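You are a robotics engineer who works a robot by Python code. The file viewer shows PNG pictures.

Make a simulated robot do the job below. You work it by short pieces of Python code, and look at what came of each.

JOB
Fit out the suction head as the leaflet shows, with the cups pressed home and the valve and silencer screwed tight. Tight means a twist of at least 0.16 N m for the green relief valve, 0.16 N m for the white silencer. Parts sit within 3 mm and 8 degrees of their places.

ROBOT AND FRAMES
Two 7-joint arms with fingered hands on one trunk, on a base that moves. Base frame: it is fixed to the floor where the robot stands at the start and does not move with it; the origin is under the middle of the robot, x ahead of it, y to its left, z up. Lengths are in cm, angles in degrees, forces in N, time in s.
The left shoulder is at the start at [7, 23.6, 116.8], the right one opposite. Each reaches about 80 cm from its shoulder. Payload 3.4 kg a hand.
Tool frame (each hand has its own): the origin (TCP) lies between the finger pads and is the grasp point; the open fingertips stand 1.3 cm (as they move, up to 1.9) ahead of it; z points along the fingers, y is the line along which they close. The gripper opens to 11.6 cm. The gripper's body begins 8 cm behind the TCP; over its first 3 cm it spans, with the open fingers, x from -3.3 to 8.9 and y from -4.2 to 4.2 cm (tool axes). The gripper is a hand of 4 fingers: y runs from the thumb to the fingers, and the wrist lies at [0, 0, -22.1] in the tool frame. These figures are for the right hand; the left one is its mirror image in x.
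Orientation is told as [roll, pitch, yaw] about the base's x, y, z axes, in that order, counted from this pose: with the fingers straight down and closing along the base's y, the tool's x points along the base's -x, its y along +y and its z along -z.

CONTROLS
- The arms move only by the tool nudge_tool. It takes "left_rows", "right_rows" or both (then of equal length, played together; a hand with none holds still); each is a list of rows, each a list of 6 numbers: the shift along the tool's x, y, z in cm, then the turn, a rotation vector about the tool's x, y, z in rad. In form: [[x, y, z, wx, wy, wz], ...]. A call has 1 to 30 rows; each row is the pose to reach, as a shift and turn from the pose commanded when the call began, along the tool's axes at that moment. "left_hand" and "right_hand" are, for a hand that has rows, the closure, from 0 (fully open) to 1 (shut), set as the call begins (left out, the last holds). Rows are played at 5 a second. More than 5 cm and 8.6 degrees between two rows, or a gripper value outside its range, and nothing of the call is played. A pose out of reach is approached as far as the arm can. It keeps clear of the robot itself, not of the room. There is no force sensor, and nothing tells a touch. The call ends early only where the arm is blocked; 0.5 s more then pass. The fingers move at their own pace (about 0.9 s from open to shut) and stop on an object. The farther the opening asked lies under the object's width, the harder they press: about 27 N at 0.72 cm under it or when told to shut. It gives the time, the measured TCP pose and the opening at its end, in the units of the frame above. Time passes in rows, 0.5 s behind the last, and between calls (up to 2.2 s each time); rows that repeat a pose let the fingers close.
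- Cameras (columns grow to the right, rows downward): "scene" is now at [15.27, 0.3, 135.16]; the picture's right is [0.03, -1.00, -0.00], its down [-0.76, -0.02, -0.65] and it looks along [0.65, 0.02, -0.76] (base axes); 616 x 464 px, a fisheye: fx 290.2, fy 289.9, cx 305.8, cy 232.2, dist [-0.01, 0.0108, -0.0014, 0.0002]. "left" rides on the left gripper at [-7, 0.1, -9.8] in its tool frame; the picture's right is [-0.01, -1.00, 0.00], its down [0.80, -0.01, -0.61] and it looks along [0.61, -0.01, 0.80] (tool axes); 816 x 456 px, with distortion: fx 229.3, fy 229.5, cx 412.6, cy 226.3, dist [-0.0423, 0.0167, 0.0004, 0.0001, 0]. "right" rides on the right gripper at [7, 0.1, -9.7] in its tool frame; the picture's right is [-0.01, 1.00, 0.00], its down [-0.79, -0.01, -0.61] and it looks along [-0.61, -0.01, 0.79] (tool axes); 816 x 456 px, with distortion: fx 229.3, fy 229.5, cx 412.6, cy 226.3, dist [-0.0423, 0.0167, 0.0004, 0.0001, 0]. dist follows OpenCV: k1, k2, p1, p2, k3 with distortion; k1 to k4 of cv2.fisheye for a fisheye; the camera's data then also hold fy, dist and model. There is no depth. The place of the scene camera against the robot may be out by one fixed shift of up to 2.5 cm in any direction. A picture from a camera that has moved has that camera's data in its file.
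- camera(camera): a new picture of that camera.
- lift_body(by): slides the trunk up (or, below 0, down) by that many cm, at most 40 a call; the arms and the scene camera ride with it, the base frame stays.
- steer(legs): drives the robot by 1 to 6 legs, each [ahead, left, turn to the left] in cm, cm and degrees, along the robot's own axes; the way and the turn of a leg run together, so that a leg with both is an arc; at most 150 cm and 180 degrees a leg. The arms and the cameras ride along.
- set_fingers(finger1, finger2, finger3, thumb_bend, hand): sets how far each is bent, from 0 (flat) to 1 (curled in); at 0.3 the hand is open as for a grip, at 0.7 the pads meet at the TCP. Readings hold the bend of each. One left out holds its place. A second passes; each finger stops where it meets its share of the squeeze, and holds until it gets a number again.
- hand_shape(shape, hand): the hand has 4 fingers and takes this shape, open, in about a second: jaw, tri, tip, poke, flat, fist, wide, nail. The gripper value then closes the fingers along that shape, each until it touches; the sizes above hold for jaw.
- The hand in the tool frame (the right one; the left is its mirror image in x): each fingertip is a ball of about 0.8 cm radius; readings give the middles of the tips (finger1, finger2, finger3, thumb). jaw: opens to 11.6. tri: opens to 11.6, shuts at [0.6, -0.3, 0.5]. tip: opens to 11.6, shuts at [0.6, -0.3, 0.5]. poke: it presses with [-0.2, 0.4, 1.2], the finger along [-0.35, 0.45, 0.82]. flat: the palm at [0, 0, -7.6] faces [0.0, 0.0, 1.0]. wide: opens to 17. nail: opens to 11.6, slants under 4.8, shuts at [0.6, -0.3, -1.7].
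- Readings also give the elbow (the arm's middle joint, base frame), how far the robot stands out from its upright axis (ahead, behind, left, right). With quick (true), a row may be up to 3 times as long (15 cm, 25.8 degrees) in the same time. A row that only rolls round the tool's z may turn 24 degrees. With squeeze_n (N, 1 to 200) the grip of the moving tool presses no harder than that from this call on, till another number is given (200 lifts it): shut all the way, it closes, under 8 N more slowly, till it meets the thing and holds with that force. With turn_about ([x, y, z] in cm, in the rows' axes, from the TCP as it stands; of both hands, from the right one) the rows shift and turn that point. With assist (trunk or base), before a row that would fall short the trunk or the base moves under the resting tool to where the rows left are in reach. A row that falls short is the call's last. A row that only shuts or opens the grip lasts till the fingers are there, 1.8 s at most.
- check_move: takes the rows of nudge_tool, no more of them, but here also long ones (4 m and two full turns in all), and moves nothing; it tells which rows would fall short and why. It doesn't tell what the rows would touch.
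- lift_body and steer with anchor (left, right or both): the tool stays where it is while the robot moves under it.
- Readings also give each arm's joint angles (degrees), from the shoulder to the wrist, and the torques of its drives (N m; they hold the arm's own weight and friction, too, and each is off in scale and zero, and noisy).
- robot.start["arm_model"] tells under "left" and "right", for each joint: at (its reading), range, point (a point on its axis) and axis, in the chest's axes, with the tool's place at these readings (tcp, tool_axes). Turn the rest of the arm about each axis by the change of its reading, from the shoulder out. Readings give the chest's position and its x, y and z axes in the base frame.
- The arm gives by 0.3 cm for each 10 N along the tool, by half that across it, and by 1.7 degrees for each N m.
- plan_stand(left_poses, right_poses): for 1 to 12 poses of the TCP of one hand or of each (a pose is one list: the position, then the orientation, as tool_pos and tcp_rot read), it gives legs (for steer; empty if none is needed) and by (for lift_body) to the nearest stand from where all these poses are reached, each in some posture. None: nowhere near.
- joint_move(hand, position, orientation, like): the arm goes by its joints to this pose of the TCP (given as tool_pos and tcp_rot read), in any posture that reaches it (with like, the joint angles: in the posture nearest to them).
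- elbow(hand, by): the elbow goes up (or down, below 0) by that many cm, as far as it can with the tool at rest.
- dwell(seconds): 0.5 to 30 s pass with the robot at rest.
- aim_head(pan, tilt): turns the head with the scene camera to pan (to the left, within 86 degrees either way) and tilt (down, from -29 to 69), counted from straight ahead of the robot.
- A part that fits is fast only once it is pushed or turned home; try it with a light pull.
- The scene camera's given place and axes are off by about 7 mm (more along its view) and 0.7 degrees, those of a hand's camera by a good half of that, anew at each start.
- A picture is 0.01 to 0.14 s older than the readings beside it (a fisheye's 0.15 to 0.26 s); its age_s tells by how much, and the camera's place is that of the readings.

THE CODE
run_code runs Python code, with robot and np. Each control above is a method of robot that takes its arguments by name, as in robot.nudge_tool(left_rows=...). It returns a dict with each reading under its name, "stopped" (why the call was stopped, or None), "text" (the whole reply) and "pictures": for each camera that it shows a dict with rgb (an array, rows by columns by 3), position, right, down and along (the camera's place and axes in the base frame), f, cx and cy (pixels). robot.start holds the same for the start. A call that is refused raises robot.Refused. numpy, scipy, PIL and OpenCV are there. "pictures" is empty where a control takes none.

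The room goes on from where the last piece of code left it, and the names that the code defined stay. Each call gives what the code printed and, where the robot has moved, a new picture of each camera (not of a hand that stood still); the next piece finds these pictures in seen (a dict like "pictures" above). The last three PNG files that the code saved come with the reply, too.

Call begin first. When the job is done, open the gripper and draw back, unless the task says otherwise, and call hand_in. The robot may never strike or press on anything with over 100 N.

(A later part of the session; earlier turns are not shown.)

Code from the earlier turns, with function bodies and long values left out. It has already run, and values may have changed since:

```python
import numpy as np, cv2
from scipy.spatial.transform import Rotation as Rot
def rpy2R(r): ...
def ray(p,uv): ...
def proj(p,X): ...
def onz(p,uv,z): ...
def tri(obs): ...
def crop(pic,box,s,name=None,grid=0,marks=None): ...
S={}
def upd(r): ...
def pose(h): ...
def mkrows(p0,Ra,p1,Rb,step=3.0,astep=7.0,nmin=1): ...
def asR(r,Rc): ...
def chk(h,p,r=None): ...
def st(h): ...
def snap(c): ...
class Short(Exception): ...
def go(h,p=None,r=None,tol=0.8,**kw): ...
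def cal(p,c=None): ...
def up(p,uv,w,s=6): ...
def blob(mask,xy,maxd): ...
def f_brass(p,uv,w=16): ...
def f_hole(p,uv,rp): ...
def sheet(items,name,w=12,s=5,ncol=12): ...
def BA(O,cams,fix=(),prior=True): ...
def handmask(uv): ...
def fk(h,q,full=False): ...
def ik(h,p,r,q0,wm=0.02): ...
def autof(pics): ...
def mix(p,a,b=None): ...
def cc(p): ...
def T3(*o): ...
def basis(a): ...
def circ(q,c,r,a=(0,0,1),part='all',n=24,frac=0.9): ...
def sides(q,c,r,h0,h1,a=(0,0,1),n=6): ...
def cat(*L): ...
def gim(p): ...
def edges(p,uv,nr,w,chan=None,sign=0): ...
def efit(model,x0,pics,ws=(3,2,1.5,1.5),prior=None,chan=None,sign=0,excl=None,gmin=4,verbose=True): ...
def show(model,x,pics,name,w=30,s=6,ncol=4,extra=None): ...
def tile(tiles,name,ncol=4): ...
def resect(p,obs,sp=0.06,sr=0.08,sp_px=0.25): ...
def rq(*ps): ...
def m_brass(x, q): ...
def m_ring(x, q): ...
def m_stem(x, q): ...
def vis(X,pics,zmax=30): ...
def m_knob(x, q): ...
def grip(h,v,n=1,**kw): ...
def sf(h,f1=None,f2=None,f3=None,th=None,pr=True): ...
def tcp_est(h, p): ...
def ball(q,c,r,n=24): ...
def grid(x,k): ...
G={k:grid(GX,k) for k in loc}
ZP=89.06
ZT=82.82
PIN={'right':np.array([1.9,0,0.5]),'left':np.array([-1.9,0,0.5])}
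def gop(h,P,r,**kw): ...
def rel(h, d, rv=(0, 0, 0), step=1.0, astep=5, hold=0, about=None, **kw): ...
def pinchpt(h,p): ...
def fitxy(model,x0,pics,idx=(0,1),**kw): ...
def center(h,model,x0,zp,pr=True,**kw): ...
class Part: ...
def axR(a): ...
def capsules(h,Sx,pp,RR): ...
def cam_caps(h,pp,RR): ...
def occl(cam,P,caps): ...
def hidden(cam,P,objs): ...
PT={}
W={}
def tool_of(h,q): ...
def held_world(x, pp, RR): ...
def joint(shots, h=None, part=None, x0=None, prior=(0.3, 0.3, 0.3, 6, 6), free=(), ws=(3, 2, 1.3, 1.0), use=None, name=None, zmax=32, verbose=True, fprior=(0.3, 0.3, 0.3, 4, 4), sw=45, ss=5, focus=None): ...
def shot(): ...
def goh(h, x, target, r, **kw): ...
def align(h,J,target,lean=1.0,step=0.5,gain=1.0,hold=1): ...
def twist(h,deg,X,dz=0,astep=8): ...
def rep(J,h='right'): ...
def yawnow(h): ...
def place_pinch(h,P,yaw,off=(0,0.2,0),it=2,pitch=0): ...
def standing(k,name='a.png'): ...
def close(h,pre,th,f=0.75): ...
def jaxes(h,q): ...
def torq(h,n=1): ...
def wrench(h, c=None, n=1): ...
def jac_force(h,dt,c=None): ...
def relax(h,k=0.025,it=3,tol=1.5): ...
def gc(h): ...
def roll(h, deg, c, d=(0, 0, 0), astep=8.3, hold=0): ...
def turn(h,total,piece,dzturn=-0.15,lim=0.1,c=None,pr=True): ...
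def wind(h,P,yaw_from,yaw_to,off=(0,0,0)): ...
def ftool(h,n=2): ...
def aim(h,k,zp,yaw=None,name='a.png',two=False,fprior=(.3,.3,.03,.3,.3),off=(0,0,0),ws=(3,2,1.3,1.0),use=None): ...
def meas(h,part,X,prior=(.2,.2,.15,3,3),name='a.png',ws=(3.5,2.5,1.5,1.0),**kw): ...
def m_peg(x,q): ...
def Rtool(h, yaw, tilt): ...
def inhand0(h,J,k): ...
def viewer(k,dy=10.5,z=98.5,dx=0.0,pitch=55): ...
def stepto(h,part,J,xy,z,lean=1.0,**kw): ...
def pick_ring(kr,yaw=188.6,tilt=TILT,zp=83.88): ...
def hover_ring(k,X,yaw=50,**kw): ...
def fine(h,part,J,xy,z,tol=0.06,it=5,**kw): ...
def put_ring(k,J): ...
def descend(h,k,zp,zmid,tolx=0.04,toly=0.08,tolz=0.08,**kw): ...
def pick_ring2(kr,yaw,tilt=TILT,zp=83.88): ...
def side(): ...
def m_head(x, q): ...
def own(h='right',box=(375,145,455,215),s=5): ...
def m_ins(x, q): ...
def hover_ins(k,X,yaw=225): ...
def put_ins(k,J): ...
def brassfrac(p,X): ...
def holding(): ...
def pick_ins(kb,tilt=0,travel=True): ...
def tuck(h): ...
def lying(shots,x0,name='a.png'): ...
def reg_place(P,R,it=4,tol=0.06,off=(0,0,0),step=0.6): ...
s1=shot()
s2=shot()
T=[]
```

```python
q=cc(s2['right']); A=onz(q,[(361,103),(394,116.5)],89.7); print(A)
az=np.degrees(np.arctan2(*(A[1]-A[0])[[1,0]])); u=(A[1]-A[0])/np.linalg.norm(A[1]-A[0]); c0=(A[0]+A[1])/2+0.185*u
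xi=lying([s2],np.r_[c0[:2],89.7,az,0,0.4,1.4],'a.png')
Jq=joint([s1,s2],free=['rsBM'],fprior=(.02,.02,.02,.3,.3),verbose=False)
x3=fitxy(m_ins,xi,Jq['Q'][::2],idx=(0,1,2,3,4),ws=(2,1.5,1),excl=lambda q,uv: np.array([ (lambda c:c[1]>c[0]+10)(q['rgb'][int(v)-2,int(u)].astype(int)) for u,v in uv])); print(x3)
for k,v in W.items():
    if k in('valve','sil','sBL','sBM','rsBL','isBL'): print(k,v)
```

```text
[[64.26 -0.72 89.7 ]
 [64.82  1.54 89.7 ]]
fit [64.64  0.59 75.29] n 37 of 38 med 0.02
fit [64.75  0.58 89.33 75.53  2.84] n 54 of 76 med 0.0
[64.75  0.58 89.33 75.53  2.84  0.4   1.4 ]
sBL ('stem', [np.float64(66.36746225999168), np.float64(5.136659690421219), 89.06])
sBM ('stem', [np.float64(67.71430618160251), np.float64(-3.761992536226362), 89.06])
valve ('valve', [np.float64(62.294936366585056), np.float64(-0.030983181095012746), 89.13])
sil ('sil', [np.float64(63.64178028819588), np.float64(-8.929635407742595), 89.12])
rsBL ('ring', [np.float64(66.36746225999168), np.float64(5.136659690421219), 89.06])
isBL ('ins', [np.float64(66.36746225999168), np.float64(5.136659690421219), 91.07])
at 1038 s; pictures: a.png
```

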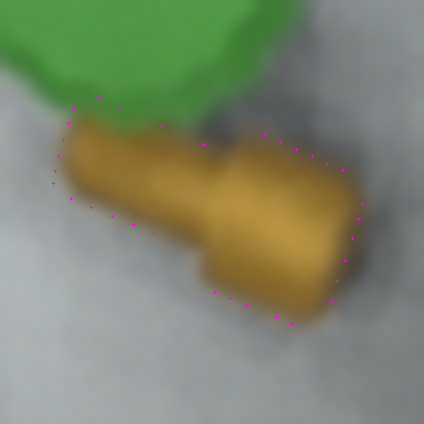

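```python
src='''
def sdist(P,part,c):
    # distance from points to an upright turned part (solid)
    r=np.hypot(P[:,0]-c[0],P[:,1]-c[1]); h=P[:,2]-c[2]; pr=np.vstack([[0,part.prof[0,1]],part.prof,[0,part.H]]); X=np.c_[r,h]; d=np.full(len(P),1e9)
    for a,b in zip(pr[:-1],pr[1:]):
        t=np.clip((X-a)@(b-a)/((b-a)@(b-a)+1e-12),0,1); d=np.minimum(d,np.linalg.norm(X-a-t[:,None]*(b-a),axis=1))
    ins=(h>part.prof[0,1])&(h<part.H)&(r<np.interp(h,part.prof[:,1]+np.arange(len(part.prof))*1e-6,part.prof[:,0]))
    return np.where(ins,-d,d)
CN=[f+'.'+s for f in('f1','f2','f3','th') for s in('tip','mid','base')]+['palm','wrist','cam']
def clear(h,pp,RR,tips=None,n=5,skip=(),pr=True):
    C=capsules(h,{h+'_fingertips':S[h+'_fingertips'] if tips is None else tips},pp,RR)+cam_caps(h,pp,RR); out=[]
    u=np.array([np.cos(np.radians(8.6)),np.sin(np.radians(8.6))]); v=np.array([-u[1],u[0]]); pc=(np.array(G['sBM'])+G['sFM'])[:2]/2
    for nm,(a,b,r) in zip(CN,C):
        P=a+np.linspace(0,1,12)[:,None]*(b-a)
        for k,w in W.items():
            if k in skip: continue
            out.append((round(float(sdist(P,PT[w[0]],w[1]).min()-r),2),nm,k))
        e=np.c_[np.maximum(abs((P[:,:2]-pc)@u)-8,0),np.maximum(abs((P[:,:2]-pc)@v)-12.8,0),np.maximum(P[:,2]-ZP,0)]
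        if 'plate' not in skip: out.append((round(float(np.linalg.norm(e,axis=1).min()-r),2),nm,'plate'))
        out.append((round(float(P[:,2].min()-ZT-r),2),nm,'tray'))
    out.sort()
    if pr: print(out[:n])
    return out
'''
open('lib9.py','w').write(src); exec(src)
print(list(W))
sf('right',0.8,None,None,0.6); sf('right',0.8,None,None,0.6)
ax3=np.array([np.cos(np.radians(xi[3])),np.sin(np.radians(xi[3])),0]); tip=xi[:3]-1.4*ax3; print(tip)
TH=np.array(S['right_fingertips'][3])
for rpy in ([0,-4,0],[10,-10,0],[10,-15,5],[15,-15,10],[15,-20,10]):
    R=rpy2R(rpy); print(rpy)
    for s in (-1.15,0.6):
        P=tip+s*ax3; P[2]=90.03; clear('right',P-R@TH,R,skip=('plate',))
```

```text
['sBL', 'sBM', 'sBR', 'sFL', 'sFM', 'sFR', 'valve', 'sil', 'rsFR', 'rsBR', 'rsFM', 'rsBM', 'rsFL', 'rsBL', 'isBL', 'isFL', 'isFM', 'isBR', 'isFR']
{'finger1': 0.8, 'thumb_bend': 0.6} w 0.63 [0.78, 1.0, 0.84, 0.6] [[1.91, -0.48, -0.62], [-1.91, -1.79, -4.38], [-1.86, 1.13, -1.52], [1.76, -2.26, 0.51]]
{'finger1': 0.8, 'thumb_bend': 0.6} w 0.44 [0.8, 1.0, 0.84, 0.6] [[1.97, -0.68, -0.83], [-1.91, -1.79, -4.38], [-1.86, 1.13, -1.52], [1.76, -2.26, 0.51]]
[64.29 -0.76 89.7 ]
[0, -4, 0]
[(-0.8, 'f1.tip', 'valve'), (-0.58, 'f1.mid', 'valve'), (-0.24, 'f2.base', 'isBL'), (0.16, 'f2.mid', 'isBL'), (0.33, 'th.tip', 'valve')]
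[(-0.12, 'th.mid', 'valve'), (-0.04, 'th.tip', 'valve'), (0.02, 'f2.base', 'isBL'), (0.14, 'f1.tip', 'valve'), (0.31, 'f2.mid', 'isBL')]
[10, -10, 0]
[(-1.05, 'f1.tip', 'valve'), (-0.75, 'f1.mid', 'valve'), (0.33, 'th.tip', 'valve'), (0.62, 'f3.base', 'sBM'), (0.68, 'f3.mid', 'sBM')]
[(-0.16, 'f1.tip', 'valve'), (-0.1, 'th.mid', 'valve'), (-0.06, 'th.tip', 'valve'), (0.57, 'f1.mid', 'valve'), (0.61, 'f3.base', 'sBM')]
[10, -15, 5]
[(-1.34, 'f1.tip', 'valve'), (-0.95, 'f1.mid', 'valve'), (0.33, 'th.tip', 'valve'), (0.72, 'th.base', 'sil'), (0.86, 'f3.base', 'sBM')]
[(-0.39, 'f1.tip', 'valve'), (-0.09, 'th.mid', 'valve'), (-0.06, 'th.tip', 'valve'), (0.28, 'f1.mid', 'valve'), (0.62, 'f3.tip', 'isBL')]
[15, -15, 10]
[(-1.29, 'f1.tip', 'valve'), (-0.74, 'f1.mid', 'valve'), (0.19, 'th.base', 'sil'), (0.33, 'th.tip', 'valve'), (0.58, 'f3.base', 'sBM')]
[(-0.6, 'f1.tip', 'valve'), (-0.03, 'th.tip', 'valve'), (0.04, 'f1.mid', 'valve'), (0.1, 'th.mid', 'valve'), (0.63, 'f3.tip', 'isBL')]
[15, -20, 10]
[(-1.42, 'f1.tip', 'valve'), (-0.84, 'f1.mid', 'valve'), (0.1, 'th.base', 'sil'), (0.33, 'th.tip', 'valve'), (0.5, 'th.mid', 'sil')]
[(-0.73, 'f1.tip', 'valve'), (-0.11, 'f1.mid', 'valve'), (-0.04, 'th.tip', 'valve'), (0.03, 'th.mid', 'valve'), (0.73, 'f3.tip', 'isBL')]
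at 1040 s; pictures: scene, right
```

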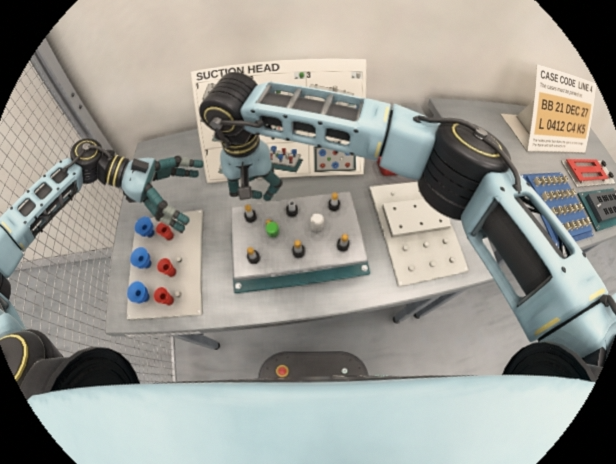

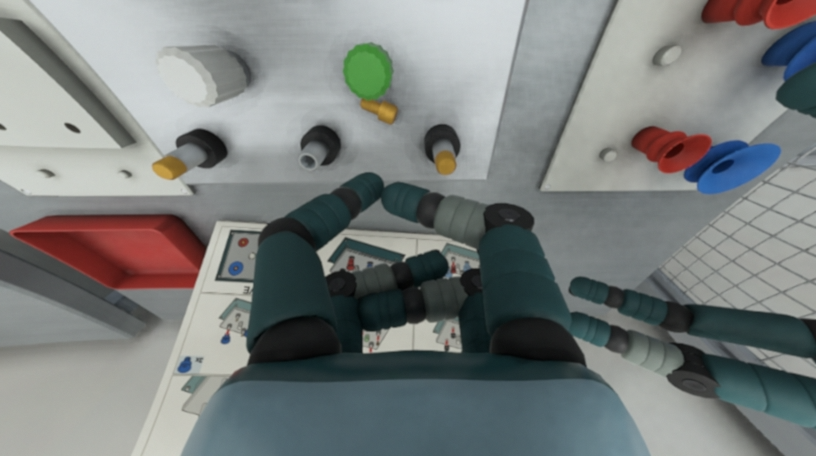

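```python
for i in range(3): sf('right',1.0,None,None,0.55,pr=(i==2))
TH=np.array(S['right_fingertips'][3])
pd=np.array([np.cos(np.radians(70)),np.sin(np.radians(70)),0])
for rpy in ([10,-4,5],[10,-4,15],[15,-4,15],[15,-6,25],[20,-4,15]):
    R=rpy2R(rpy); print(rpy)
    for s in (-0.35,0.5,1.4):
        P=tip-0.8*ax3+s*pd+[0.05,0,0]; P[2]=90.03; clear('right',P-R@TH,R,skip=('plate',),n=4)
```

```text
{'finger1': 1.0, 'thumb_bend': 0.55} w 3.19 [1.0, 1.0, 0.84, 0.55] [[1.92, -2.22, -4.24], [-1.91, -1.79, -4.38], [-1.86, 1.13, -1.52], [1.81, -3.06, 0.52]]
[10, -4, 5]
[(0.34, 'th.tip', 'valve'), (0.39, 'f3.base', 'sBM'), (0.69, 'f3.mid', 'sBM'), (0.7, 'f2.base', 'isBL')]
[(0.09, 'th.tip', 'valve'), (0.46, 'th.mid', 'valve'), (0.48, 'f3.base', 'sBM'), (0.7, 'f2.base', 'isBL')]
[(0.15, 'th.tip', 'valve'), (0.2, 'th.mid', 'valve'), (0.32, 'f3.tip', 'isBL'), (0.5, 'f3.tip', 'sBL')]
[10, -4, 15]
[(0.34, 'th.tip', 'valve'), (0.44, 'f3.base', 'sBM'), (0.7, 'f2.base', 'isBL'), (0.84, 'f3.mid', 'sBM')]
[(0.09, 'th.tip', 'valve'), (0.12, 'f3.tip', 'isBL'), (0.32, 'f3.tip', 'sBL'), (0.58, 'th.mid', 'valve')]
[(-0.55, 'f3.tip', 'isBL'), (-0.21, 'f3.tip', 'sBL'), (0.15, 'th.tip', 'valve'), (0.35, 'th.mid', 'valve')]
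[15, -4, 15]
[(0.22, 'f3.base', 'sBM'), (0.34, 'th.tip', 'valve'), (0.62, 'f3.mid', 'sBM'), (1.04, 'th.base', 'sil')]
[(0.09, 'th.tip', 'valve'), (0.37, 'f3.tip', 'isBL'), (0.46, 'f3.base', 'sBM'), (0.68, 'th.mid', 'valve')]
[(-0.32, 'f3.tip', 'isBL'), (0.15, 'th.tip', 'valve'), (0.18, 'f3.tip', 'sBL'), (0.43, 'th.mid', 'valve')]
[15, -6, 25]
[(0.34, 'th.tip', 'valve'), (0.47, 'f3.base', 'sBM'), (0.87, 'f3.mid', 'sBM'), (0.97, 'f3.tip', 'isBL')]
[(0.09, 'th.tip', 'valve'), (0.13, 'f3.tip', 'isBL'), (0.57, 'f3.tip', 'sBL'), (0.77, 'th.mid', 'valve')]
[(-0.74, 'f3.tip', 'isBL'), (0.09, 'f3.tip', 'sBL'), (0.15, 'th.tip', 'valve'), (0.55, 'th.mid', 'valve')]
[20, -4, 15]
[(0.01, 'f3.base', 'sBM'), (0.34, 'th.tip', 'valve'), (0.39, 'f3.mid', 'sBM'), (0.62, 'th.base', 'sil')]
[(0.09, 'th.tip', 'valve'), (0.16, 'f3.base', 'sBM'), (0.56, 'f3.mid', 'sBM'), (0.68, 'f3.tip', 'isBL')]
[(-0.0, 'f3.tip', 'isBL'), (0.15, 'th.tip', 'valve'), (0.51, 'th.mid', 'valve'), (0.58, 'f3.tip', 'sBL')]
at 1044 s; pictures: scene, right
```

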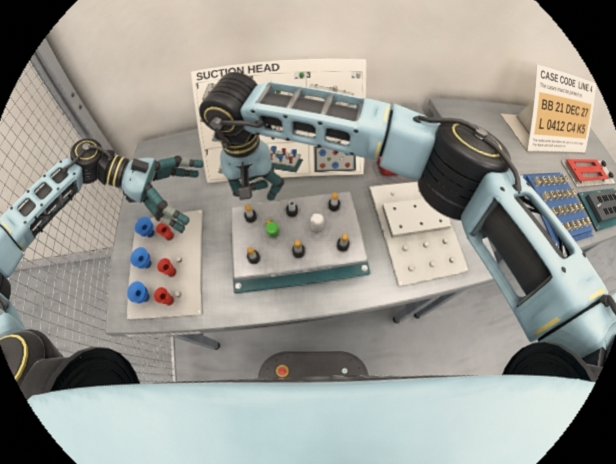

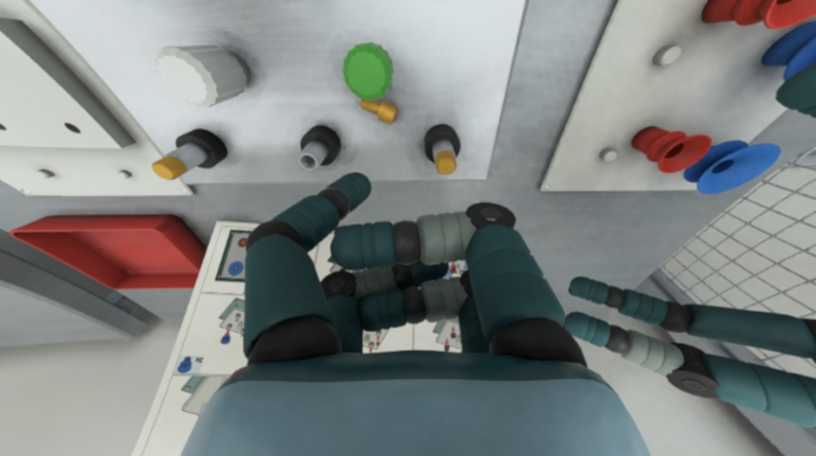

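```python
R=rpy2R([10,-6,5]); P0=tip-0.8*ax3-0.35*pd+[0.05,0,0]; P0[2]=90.02
go('right',P0+[0,0,5.5]-R@TH,R); go('right',P0+[0.15,0,2.5]-R@TH,R,step=1,hold=1)
Jq=reg_place(P0+[0,0,1.0],R,it=2,off=TH-PIN['right'])
Jq=reg_place(P0,R,it=2,off=TH-PIN['right'],step=0.3); print(S['right_joint torques'],S['right_fingertips'])
sh=shot(); a=crop(sh['right'],(330,130,450,220),7); b=crop(sh['left'],(350,110,470,200),7); tile([a,b],'a.png',2)
```

```text
right t 1044.6 pos [65.39, 1.28, 96.75] rot [9.9, -6.4, 5.4] w 3.19 q [74.5, 6.1, -82.7, 88.2, -109.3, 83.5, 164.6]
right t 1046.0 pos [65.6, 1.07, 93.94] rot [10.0, -5.8, 4.9] w 3.19 q [72.0, 6.1, -84.5, 86.2, -111.0, 80.8, 163.8]
err [-0.15  0.09 -1.68] [ 0.09 -0.13  0.11] [-0.6  -0.7  -0.05]
err [-0.05 -0.02  0.11] [ 0.08 -0.14  0.1 ] [-0.59 -0.67  0.01]
err [-0.02 -0.   -0.  ] [ 0.07 -0.13  0.08] [-0.1  -0.29 -0.03]
err [-0.02 -0.   -1.  ] [ 0.06 -0.13  0.08] [-0.1  -0.29 -0.03]
err [ 0.08  0.03 -0.12] [ 0.09 -0.18  0.09] [-0.57 -0.79 -0.05]
err [0.08 0.03 0.07] [ 0.07 -0.14  0.01] [-0.04 -0.44 -0.05]
[10.86, -2.58, 5.37, 1.63, 0.01, -0.18, -0.04] [[1.92, -2.22, -4.24], [-1.91, -1.79, -4.38], [-1.86, 1.13, -1.52], [1.81, -3.06, 0.52]]
at 1049 s; pictures: scene, right, a.png
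```

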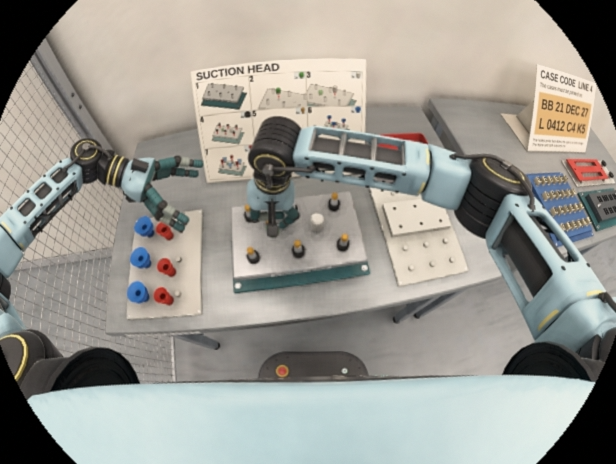

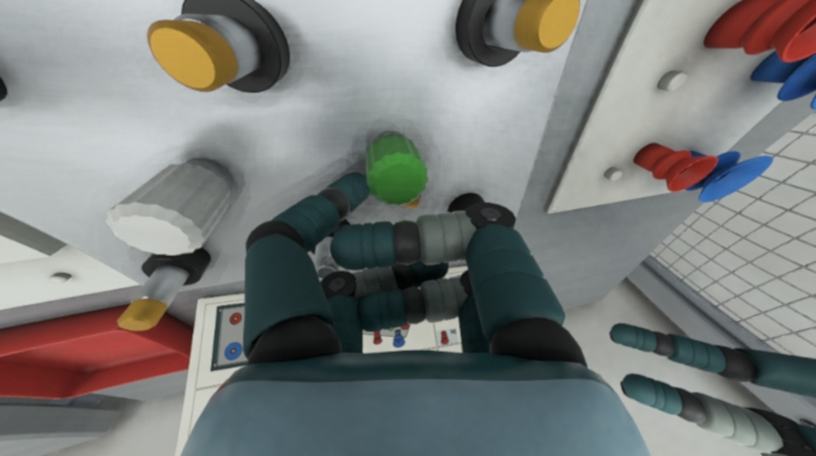

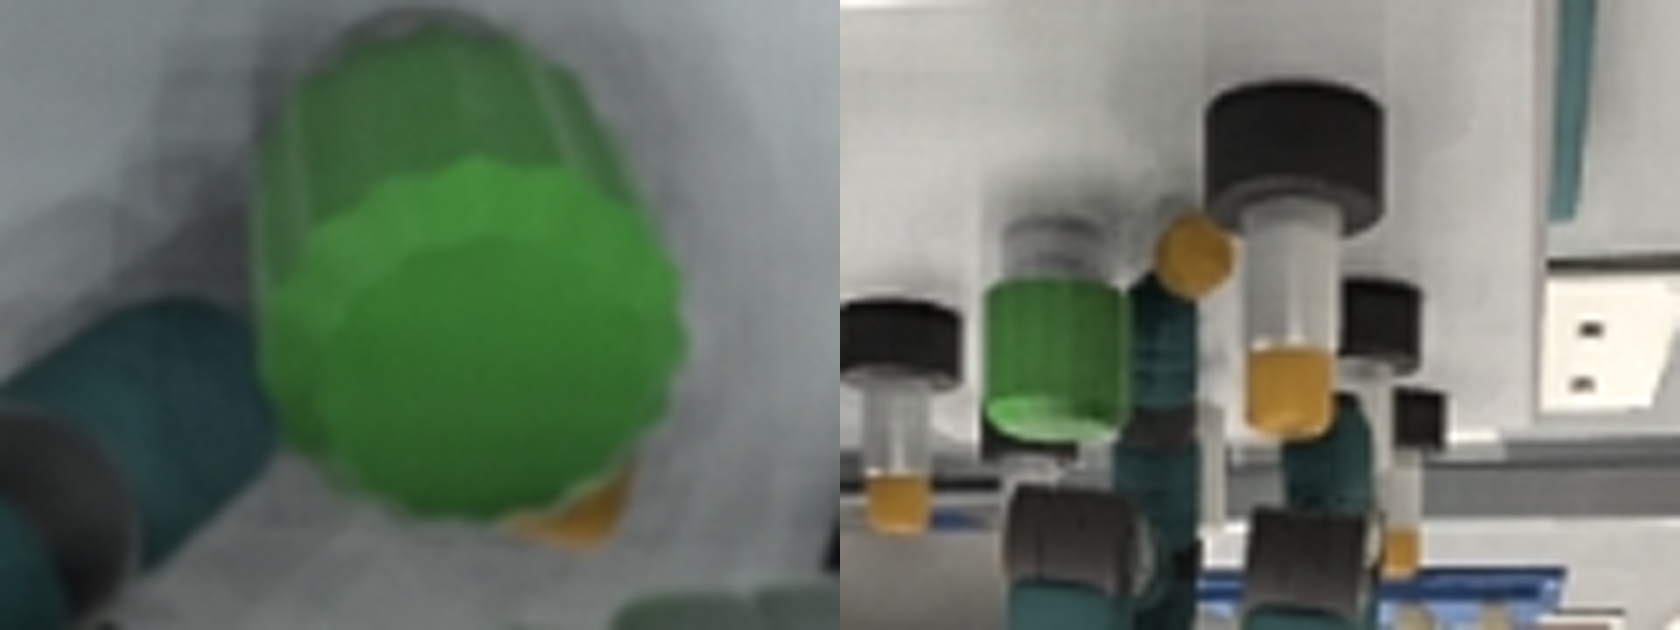

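```python
T=[]
for s in (0.9,0.5):
    rel('right',s*pd+([0.08,0,0] if s==0.9 else 0),step=0.15,hold=1); print(wrench('right'))
    sh=shot(); T+=[crop(sh['right'],(330,130,450,220),5),crop(sh['left'],(350,110,470,200),5)]
tile(T,'a.png',2)
```

```text
[-0.27 -0.62 -0.07]
[-0.21 -0.32  0.  ]
at 1053 s; pictures: scene, right, a.png
```

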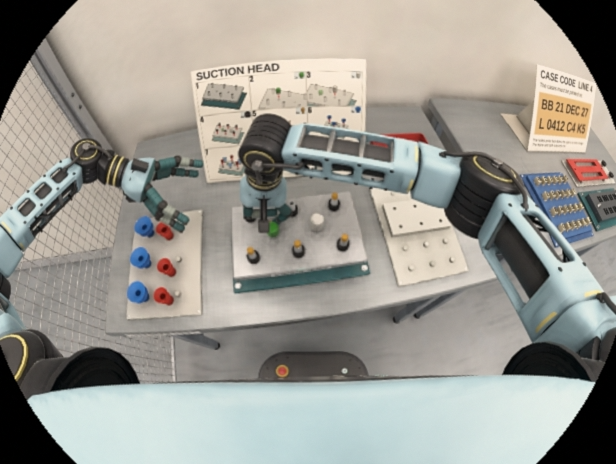

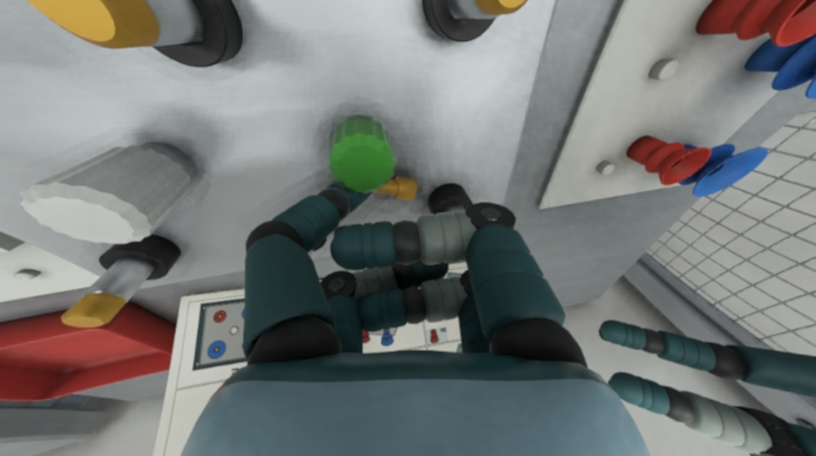

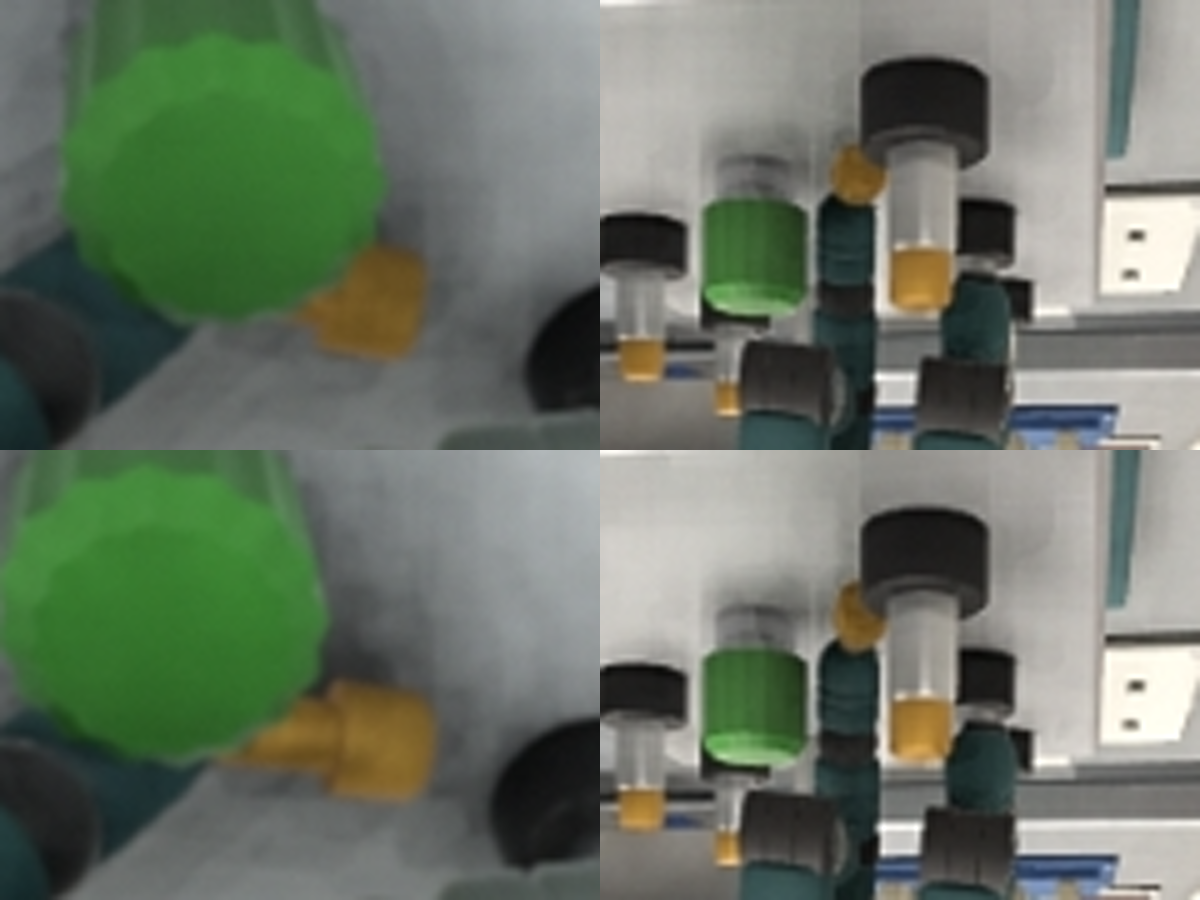

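```python
q=cc(sh['right']); A=onz(q,[(376,189),(416,188.5)],89.7); print(A)
az=np.degrees(np.arctan2(*(A[1]-A[0])[[1,0]])); u=(A[1]-A[0])/np.linalg.norm(A[1]-A[0]); c0=A[1]-0.95*u
xi=lying([sh],np.r_[c0[:2],89.7,az,0,0.4,1.4],'a.png'); print(xi)
```

```text
[[64.99  0.54 89.7 ]
 [65.04  2.82 89.7 ]]
fit [64.96  1.75 81.49] n 28 of 38 med 0.01
[64.96  1.75 89.7  81.49  0.    0.4   1.4 ]
at 1053 s; pictures: a.png
```

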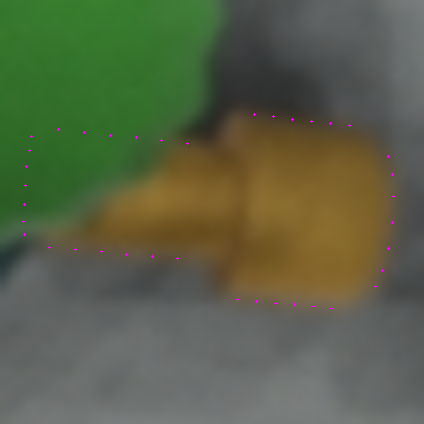

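```python
rel('right',-0.5*pd+[0.1,0,0.1],step=0.3); rel('right',[0.2,0,6],step=0.8)
ax3=np.array([np.cos(np.radians(xi[3])),np.sin(np.radians(xi[3])),0]); hc=xi[:3]+0.45*ax3
TL=lambda y:[[-1.9,y,0.45],[1.91,-1.79,-4.38],[1.86,1.13,-1.52],[-1.85,-y,0.5]]
for t in (35,45,50,55):
    R=Rtool('left',xi[3],t); P=np.r_[hc[:2],89.97]; print(t)
    for y in (2.2,1.45): clear('left',P-R@PIN['left'],R,TL(y),n=6)
    print(ik('left',P-R@PIN['left'],R,np.array(S['left_joint angles'])))
for yaw in (-130,-110,-100,-90,-80,-60,-30,0):
    R=Rtool('left',yaw,-42); P=np.r_[G['sBM'][:2],93.0]; print(yaw); clear('left',P-R@PIN['left'],R,TL(1.45),n=4,skip=('sBM',))
    print(ik('left',P-R@PIN['left'],R,np.array([60,60,-76,92,-40,67,-120.])))
```

```text
35
[(0.02, 'th.tip', 'plate'), (0.03, 'f1.tip', 'plate'), (0.46, 'f1.tip', 'valve'), (0.5, 'f3.tip', 'valve'), (0.91, 'th.mid', 'rsBL'), (0.98, 'th.mid', 'plate')]
[(0.02, 'th.tip', 'plate'), (0.03, 'f1.tip', 'plate'), (0.5, 'f3.tip', 'valve'), (0.54, 'th.mid', 'rsBL'), (0.61, 'f1.tip', 'valve'), (0.71, 'th.tip', 'rsBL')]
(array([ 61.03,  52.11, -79.23, 103.15, -80.74,  60.41,  32.36]), np.float64(9.919007419502511e-05))
45
[(0.03, 'f1.tip', 'plate'), (0.03, 'th.tip', 'plate'), (0.47, 'f1.tip', 'valve'), (0.72, 'th.mid', 'rsBL'), (0.82, 'f1.mid', 'plate'), (0.83, 'th.mid', 'plate')]
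[(0.03, 'f1.tip', 'plate'), (0.03, 'th.tip', 'plate'), (0.33, 'th.mid', 'rsBL'), (0.56, 'th.tip', 'rsBL'), (0.62, 'f1.tip', 'valve'), (0.77, 'f1.mid', 'plate')]
(array([ 55.94,  54.31, -75.95,  99.54, -69.04,  57.4 ,  19.57]), np.float64(5.542946823603993e-05))
50
[(0.02, 'f1.tip', 'plate'), (0.03, 'th.tip', 'plate'), (0.47, 'f1.tip', 'valve'), (0.64, 'th.mid', 'rsBL'), (0.72, 'f1.mid', 'plate'), (0.74, 'th.mid', 'plate')]
[(0.02, 'f1.tip', 'plate'), (0.03, 'th.tip', 'plate'), (0.24, 'th.mid', 'rsBL'), (0.47, 'th.tip', 'rsBL'), (0.62, 'f1.tip', 'valve'), (0.68, 'f1.mid', 'plate')]
(array([ 53.64,  54.81, -74.76,  97.19, -62.57,  56.84,  12.77]), np.float64(3.8542796772946725e-05))
55
[(0.02, 'f1.tip', 'plate'), (0.03, 'th.tip', 'plate'), (0.48, 'f1.tip', 'valve'), (0.56, 'th.mid', 'rsBL'), (0.62, 'f1.mid', 'plate'), (0.64, 'th.mid', 'plate')]
[(0.02, 'f1.tip', 'plate'), (0.03, 'th.tip', 'plate'), (0.16, 'th.mid', 'rsBL'), (0.39, 'th.tip', 'rsBL'), (0.58, 'f1.mid', 'plate'), (0.6, 'th.mid', 'plate')]
(array([ 51.45,  54.89, -73.77,  94.48, -55.96,  57.05,   5.93]), np.float64(2.9628208209561725e-05))
-130
[(0.47, 'f3.base', 'isBL'), (0.86, 'f3.base', 'sBL'), (0.87, 'f3.mid', 'isBL'), (1.26, 'f3.mid', 'sBL')]
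(array([  50.37,   24.52,  -51.58,   77.35,  -89.99,   96.23, -172.  ]), np.float64(4.172451495559107))
-110
[(-0.12, 'f3.base', 'isBL'), (0.45, 'f3.mid', 'isBL'), (0.5, 'f3.base', 'sBL'), (0.9, 'f3.mid', 'sBL')]
(array([  51.43,   35.55,  -60.5 ,   82.75,  -80.5 ,   77.78, -165.52]), np.float64(0.0024565584751541606))
-100
[(0.42, 'f3.base', 'isBL'), (1.12, 'f3.base', 'sBL'), (1.22, 'f2.tip', 'isBL'), (1.25, 'f3.base', 'valve')]
(array([  49.37,   41.27,  -61.6 ,   91.4 ,  -82.14,   68.77, -154.81]), np.float64(0.0016011508612850064))
-90
[(0.34, 'f3.base', 'valve'), (0.74, 'f3.mid', 'valve'), (1.3, 'f3.base', 'isBL'), (1.37, 'f2.tip', 'isBL')]
(array([  50.68,   47.2 ,  -66.9 ,   99.41,  -84.28,   58.02, -142.83]), np.float64(0.000989876646782244))
-80
[(-0.24, 'f3.base', 'valve'), (0.05, 'f3.mid', 'valve'), (1.31, 'f2.mid', 'isBL'), (1.54, 'f2.tip', 'isBL')]
(array([  55.31,   52.23,  -75.54,  106.74,  -89.46,   47.08, -127.77]), np.float64(0.00044911246203809625))
-60
[(-0.51, 'f3.mid', 'valve'), (-0.22, 'f3.base', 'valve'), (0.15, 'f2.base', 'isBL'), (0.61, 'f3.tip', 'valve')]
(array([  50.7 ,   55.25,  -75.36,  118.84, -119.81,   42.64,  -87.14]), np.float64(0.0008991364448068867))
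-30
[(-0.13, 'f3.mid', 'valve'), (0.01, 'f3.tip', 'valve'), (0.26, 'f2.mid', 'valve'), (0.42, 'f3.base', 'isFM')]
(array([  55.87,   48.77,  -87.28,  127.83, -157.58,   60.87,  -29.58]), np.float64(0.003722456341560938))
0
[(-0.54, 'f3.base', 'sil'), (-0.34, 'f2.base', 'valve'), (-0.14, 'f3.mid', 'sil'), (0.06, 'f2.mid', 'valve')]
(array([  91.61,   21.63, -121.43,  122.65, -147.72,   79.56,   28.04]), np.float64(0.0024011643343554703))
at 1056 s; pictures: scene, right
```

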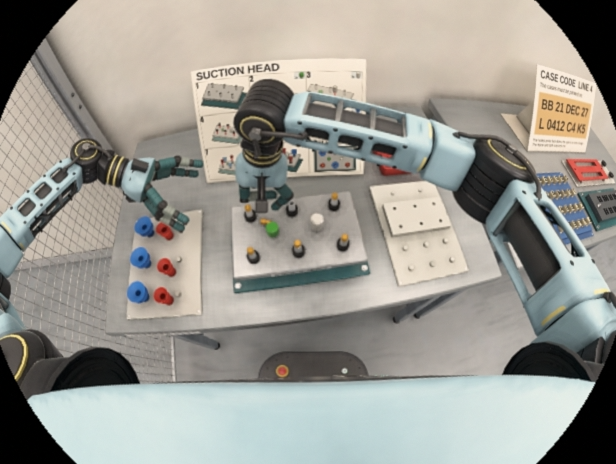

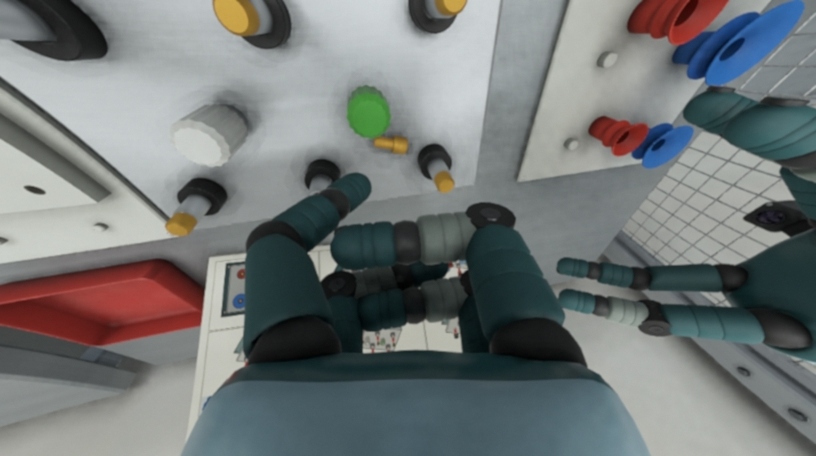

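```python
s1=shot(); xi=lying([s1],xi,'a.png')
ax3=np.array([np.cos(np.radians(xi[3])),np.sin(np.radians(xi[3])),0]); hc=xi[:3]+0.45*ax3; print(hc)
rel('right',[0,0,1.5]); go('right',[69,-10,98],[0,0,10])
upd(robot.nudge_tool(left_rows=[[0,0,0,0,0,0]],squeeze_n=27))
tuck('left')
for i in range(2): sf('left',0.6,None,None,0.6)
```

```text
fit [64.94  1.76 82.82] n 38 of 38 med 0.04
[64.99  2.21 89.7 ]
right t 1058.0 pos [69.31, -10.22, 98.26] rot [0.3, 0.2, 10.0] w 3.19 q [78.1, 17.2, -81.0, 87.0, -101.4, 94.5, 148.6]
{'finger3': 0.9} w 3.37 [0.59, 1.0, 0.85, 0.59] [[-1.89, 2.44, 0.49], [1.88, -1.88, -4.43], [1.9, 1.15, -1.91], [-1.88, -2.38, 0.46]]
{'finger1': 0.6, 'thumb_bend': 0.6} w 3.04 [0.6, 1.0, 0.85, 0.6] [[-1.83, 2.26, 0.45], [1.88, -1.88, -4.43], [1.9, 1.15, -1.91], [-1.97, -2.3, 0.52]]
{'finger1': 0.6, 'thumb_bend': 0.6} w 3.04 [0.6, 1.0, 0.85, 0.6] [[-1.83, 2.26, 0.45], [1.88, -1.88, -4.43], [1.9, 1.15, -1.91], [-1.97, -2.3, 0.52]]
at 1072 s; pictures: scene, right, left, a.png
```

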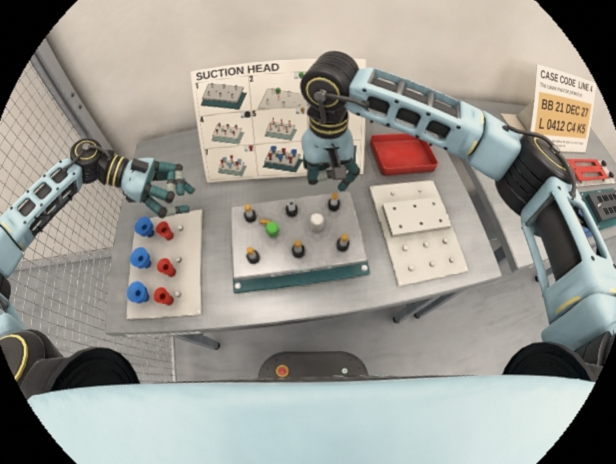

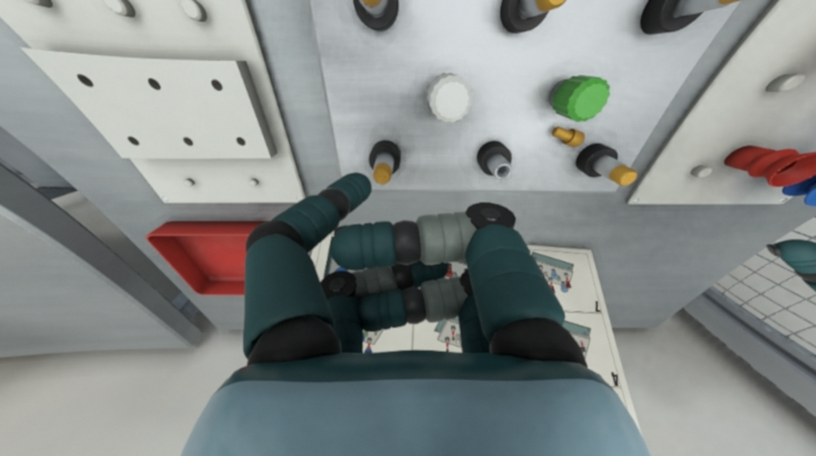

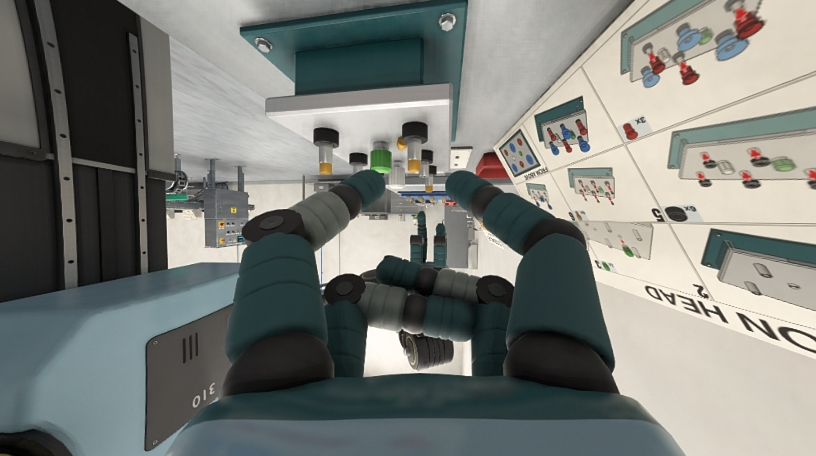

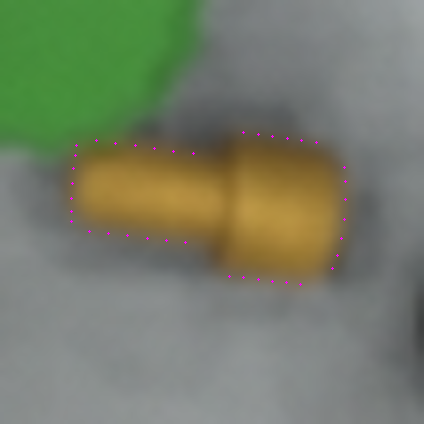

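```python
src='''
def regp(h,P,R,it=4,tol=0.06,pt=None,step=0.6,free='rsBM',ztol=None):
    pt=PIN[h] if pt is None else np.array(pt,float)
    for i in range(it+1):
        Jq=joint([shot()],free=[free],fprior=(.02,.02,.02,.3,.3),verbose=False,ws=(3,2,1.3,1)); pp,RR=tool_of(h,Jq['Q'][0 if h=='right' else 1])
        d=np.array(P)-(pp+RR@pt); rv=np.degrees(Rot.from_matrix(R@RR.T).as_rotvec()); print('err',d,rv,wrench(h))
        if (np.linalg.norm(d)<tol and np.linalg.norm(rv)<0.7) or i==it: break
        rel(h,d,rv if np.linalg.norm(rv)>0.5 else (0,0,0),step=step,hold=1,about=pt)
    return Jq
'''
open('lib10.py','w').write(src); exec(src)
RL=Rtool('left',xi[3],46); P=np.r_[hc[:2],89.97]
for dz in (6,5,4,3,2,1,0.5,0): clear('left',P+[0,0,dz]-RL@PIN['left'],RL,n=3,skip=('plate',))
gop('left',P+[0,0,7],RL,hold=1)
Jq=regp('left',P+[0,0,5],RL,it=2)
```

```text
[(2.75, 'th.tip', 'isBL'), (3.03, 'f1.tip', 'valve'), (3.05, 'th.mid', 'isBL')]
[(2.14, 'f1.tip', 'valve'), (2.17, 'th.tip', 'isBL'), (2.28, 'th.mid', 'isBL')]
[(1.34, 'f1.tip', 'valve'), (1.66, 'th.mid', 'isBL'), (1.72, 'th.tip', 'isBL')]
[(0.72, 'f1.tip', 'valve'), (1.24, 'th.mid', 'isBL'), (1.45, 'th.tip', 'isBL')]
[(0.36, 'f1.tip', 'valve'), (1.17, 'th.mid', 'isBL'), (1.23, 'th.mid', 'sBL')]
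[(0.36, 'f1.tip', 'valve'), (1.08, 'th.mid', 'rsBL'), (1.08, 'th.tip', 'rsBL')]
[(0.36, 'f1.tip', 'valve'), (0.79, 'th.mid', 'rsBL'), (0.91, 'th.tip', 'rsBL')]
[(0.37, 'f1.tip', 'valve'), (0.59, 'th.mid', 'rsBL'), (0.8, 'th.tip', 'rsBL')]
left t 1073.5 pos [64.69, 1.46, 98.9] rot [0.1, 46.1, 83.0] w 3.04 q [71.8, 60.3, -84.5, 107.2, -60.5, 56.9, 24.8]
err [ 0.18 -0.08 -2.13] [ 0.34 -0.18  0.05] [0.84 3.92 0.08]
err [ 0.04  0.07 -0.05] [ 0.29 -0.27 -0.02] [ 0.68  3.09 -0.05]
err [-0.01  0.03 -0.  ] [ 0.27 -0.27 -0.02] [0.88 3.87 0.08]
at 1075 s; pictures: scene, left
```

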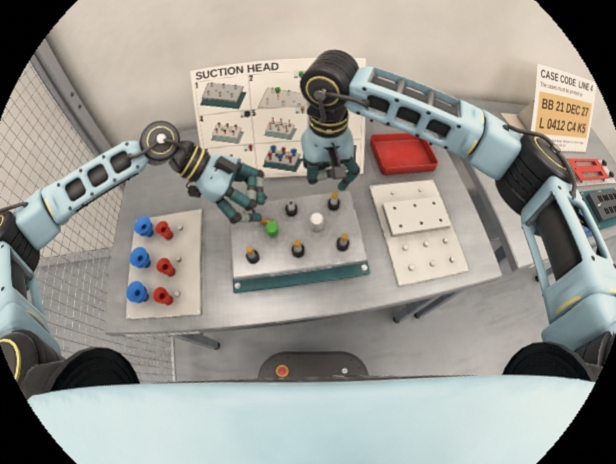

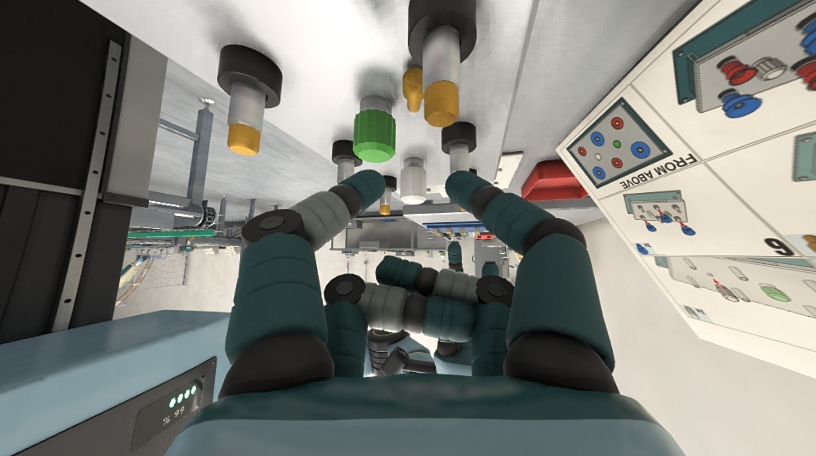

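```python
Jq=regp('left',P+[0,0,2],RL,it=1)
Jq=regp('left',P+[0,0,0.5],RL,it=1,step=0.4); t0=np.array(S['left_joint torques']); print(t0)
Jq=regp('left',P+[0,0,0.03],RL,it=2,step=0.2); print(S['left_joint torques'])
def two(P,w=45,s=9,name='a.png'):
    sh=shot(); T=[]
    for c in ('right','left'):
        q=cc(sh[c]); uv=np.clip(proj(q,P),[w,w],[815-w,455-w]); T.append(crop(q,(uv[0]-w,uv[1]-w*.8,uv[0]+w,uv[1]+w*.8),s))
    if name: tile(T,name,2)
    return sh,T
sh,_=two(P)
```

```text
err [-0.01  0.03 -3.  ] [ 0.27 -0.27 -0.02] [0.88 3.87 0.08]
err [-0.07  0.04  0.  ] [ 0.28 -0.28  0.09] [0.14 3.08 0.04]
err [-0.07  0.04 -1.49] [ 0.28 -0.28  0.1 ] [0.14 3.08 0.04]
err [-0.01  0.04 -0.01] [ 0.36 -0.21  0.06] [0.22 3.49 0.1 ]
[ 9.62  2.3   6.28  1.22  0.36 -0.21 -0.09]
err [-0.01  0.04 -0.48] [ 0.36 -0.21  0.06] [0.22 3.49 0.1 ]
err [ 0.06 -0.06  0.05] [ 0.36 -0.28 -0.04] [0.83 3.67 0.01]
err [-0.06 -0.02 -0.  ] [ 0.33 -0.27  0.03] [ 0.69  2.51 -0.06]
[10.46, 2.22, 6.24, 1.97, 0.32, -0.14, 0.03]
at 1080 s; pictures: scene, left, a.png
```

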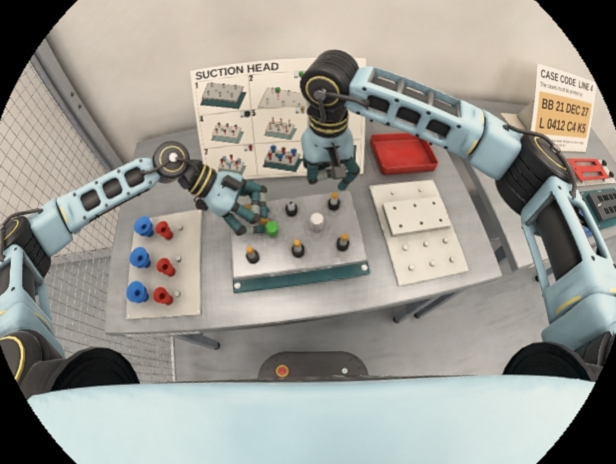

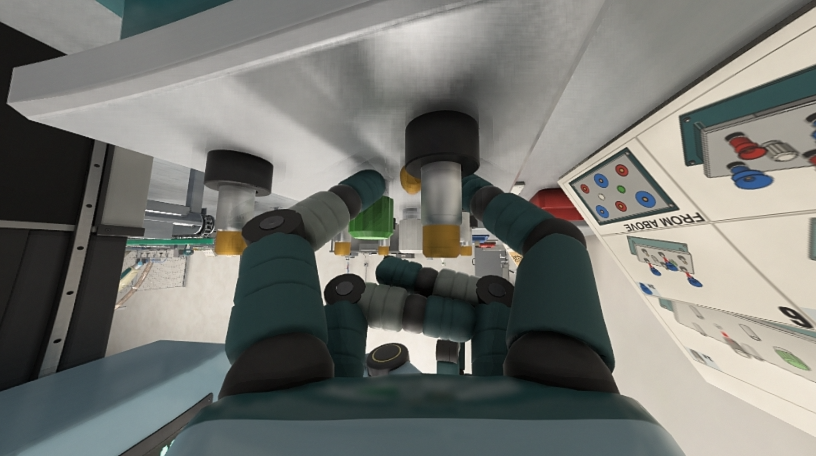

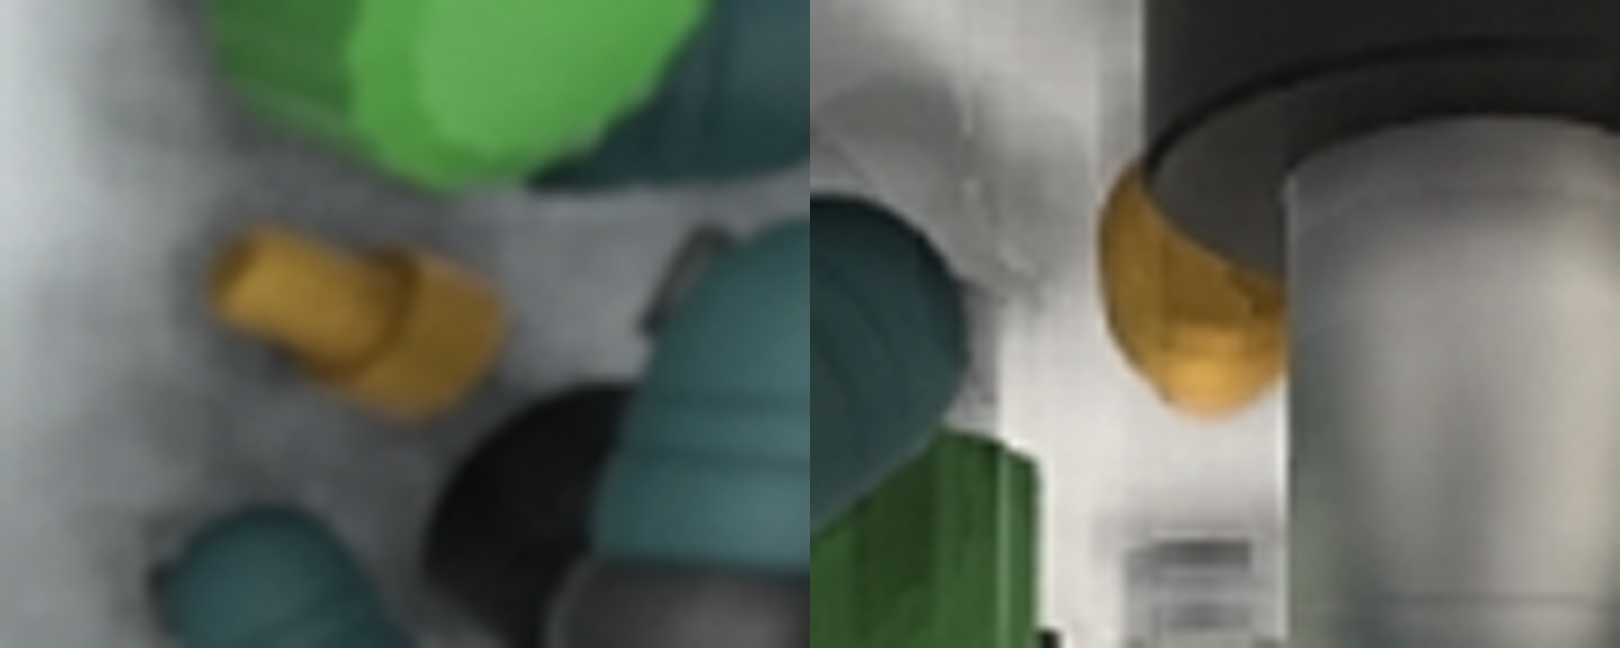

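```python
rel('left',[0,0,-0.1],hold=1); print(S['left_joint torques'])
Jq=regp('left',P+[0,0,-0.07],RL,it=0)
T=[]
for b in (0.63,0.648,0.662):
    sf('left',b,None,None,b); print(S['left_joint torques']); sh,t=two(P,w=40,s=5,name=None); T+=t
tile(T[::2]+T[1::2],'a.png',3)
```

```text
[9.65, 2.06, 6.0, 1.13, 0.17, -0.22, -0.07]
err [ 0.05  0.03 -0.06] [ 0.27 -0.26  0.03] [-0.23  2.13  0.06]
{'finger1': 0.63, 'thumb_bend': 0.63} w 2.05 [0.64, 1.0, 0.85, 0.63] [[-1.88, 1.75, 0.47], [1.88, -1.88, -4.43], [1.9, 1.15, -1.91], [-1.84, -1.75, 0.48]]
[9.36, 1.82, 6.04, 0.78, 0.14, -0.22, -0.12]
{'finger1': 0.648, 'thumb_bend': 0.648} w 1.89 [0.64, 1.0, 0.85, 0.63] [[-1.88, 1.75, 0.47], [1.88, -1.88, -4.43], [1.9, 1.15, -1.91], [-1.74, -1.72, 0.46]]
[9.47, 1.72, 5.91, 1.15, 0.21, -0.1, -0.08]
{'finger1': 0.662, 'thumb_bend': 0.662} w 1.53 [0.67, 1.0, 0.85, 0.64] [[-1.92, 1.28, 0.34], [1.88, -1.88, -4.43], [1.9, 1.15, -1.91], [-1.74, -1.72, 0.46]]
[9.81, 2.42, 6.36, 1.7, 0.42, -0.19, 0.0]
at 1085 s; pictures: scene, left, a.png
```

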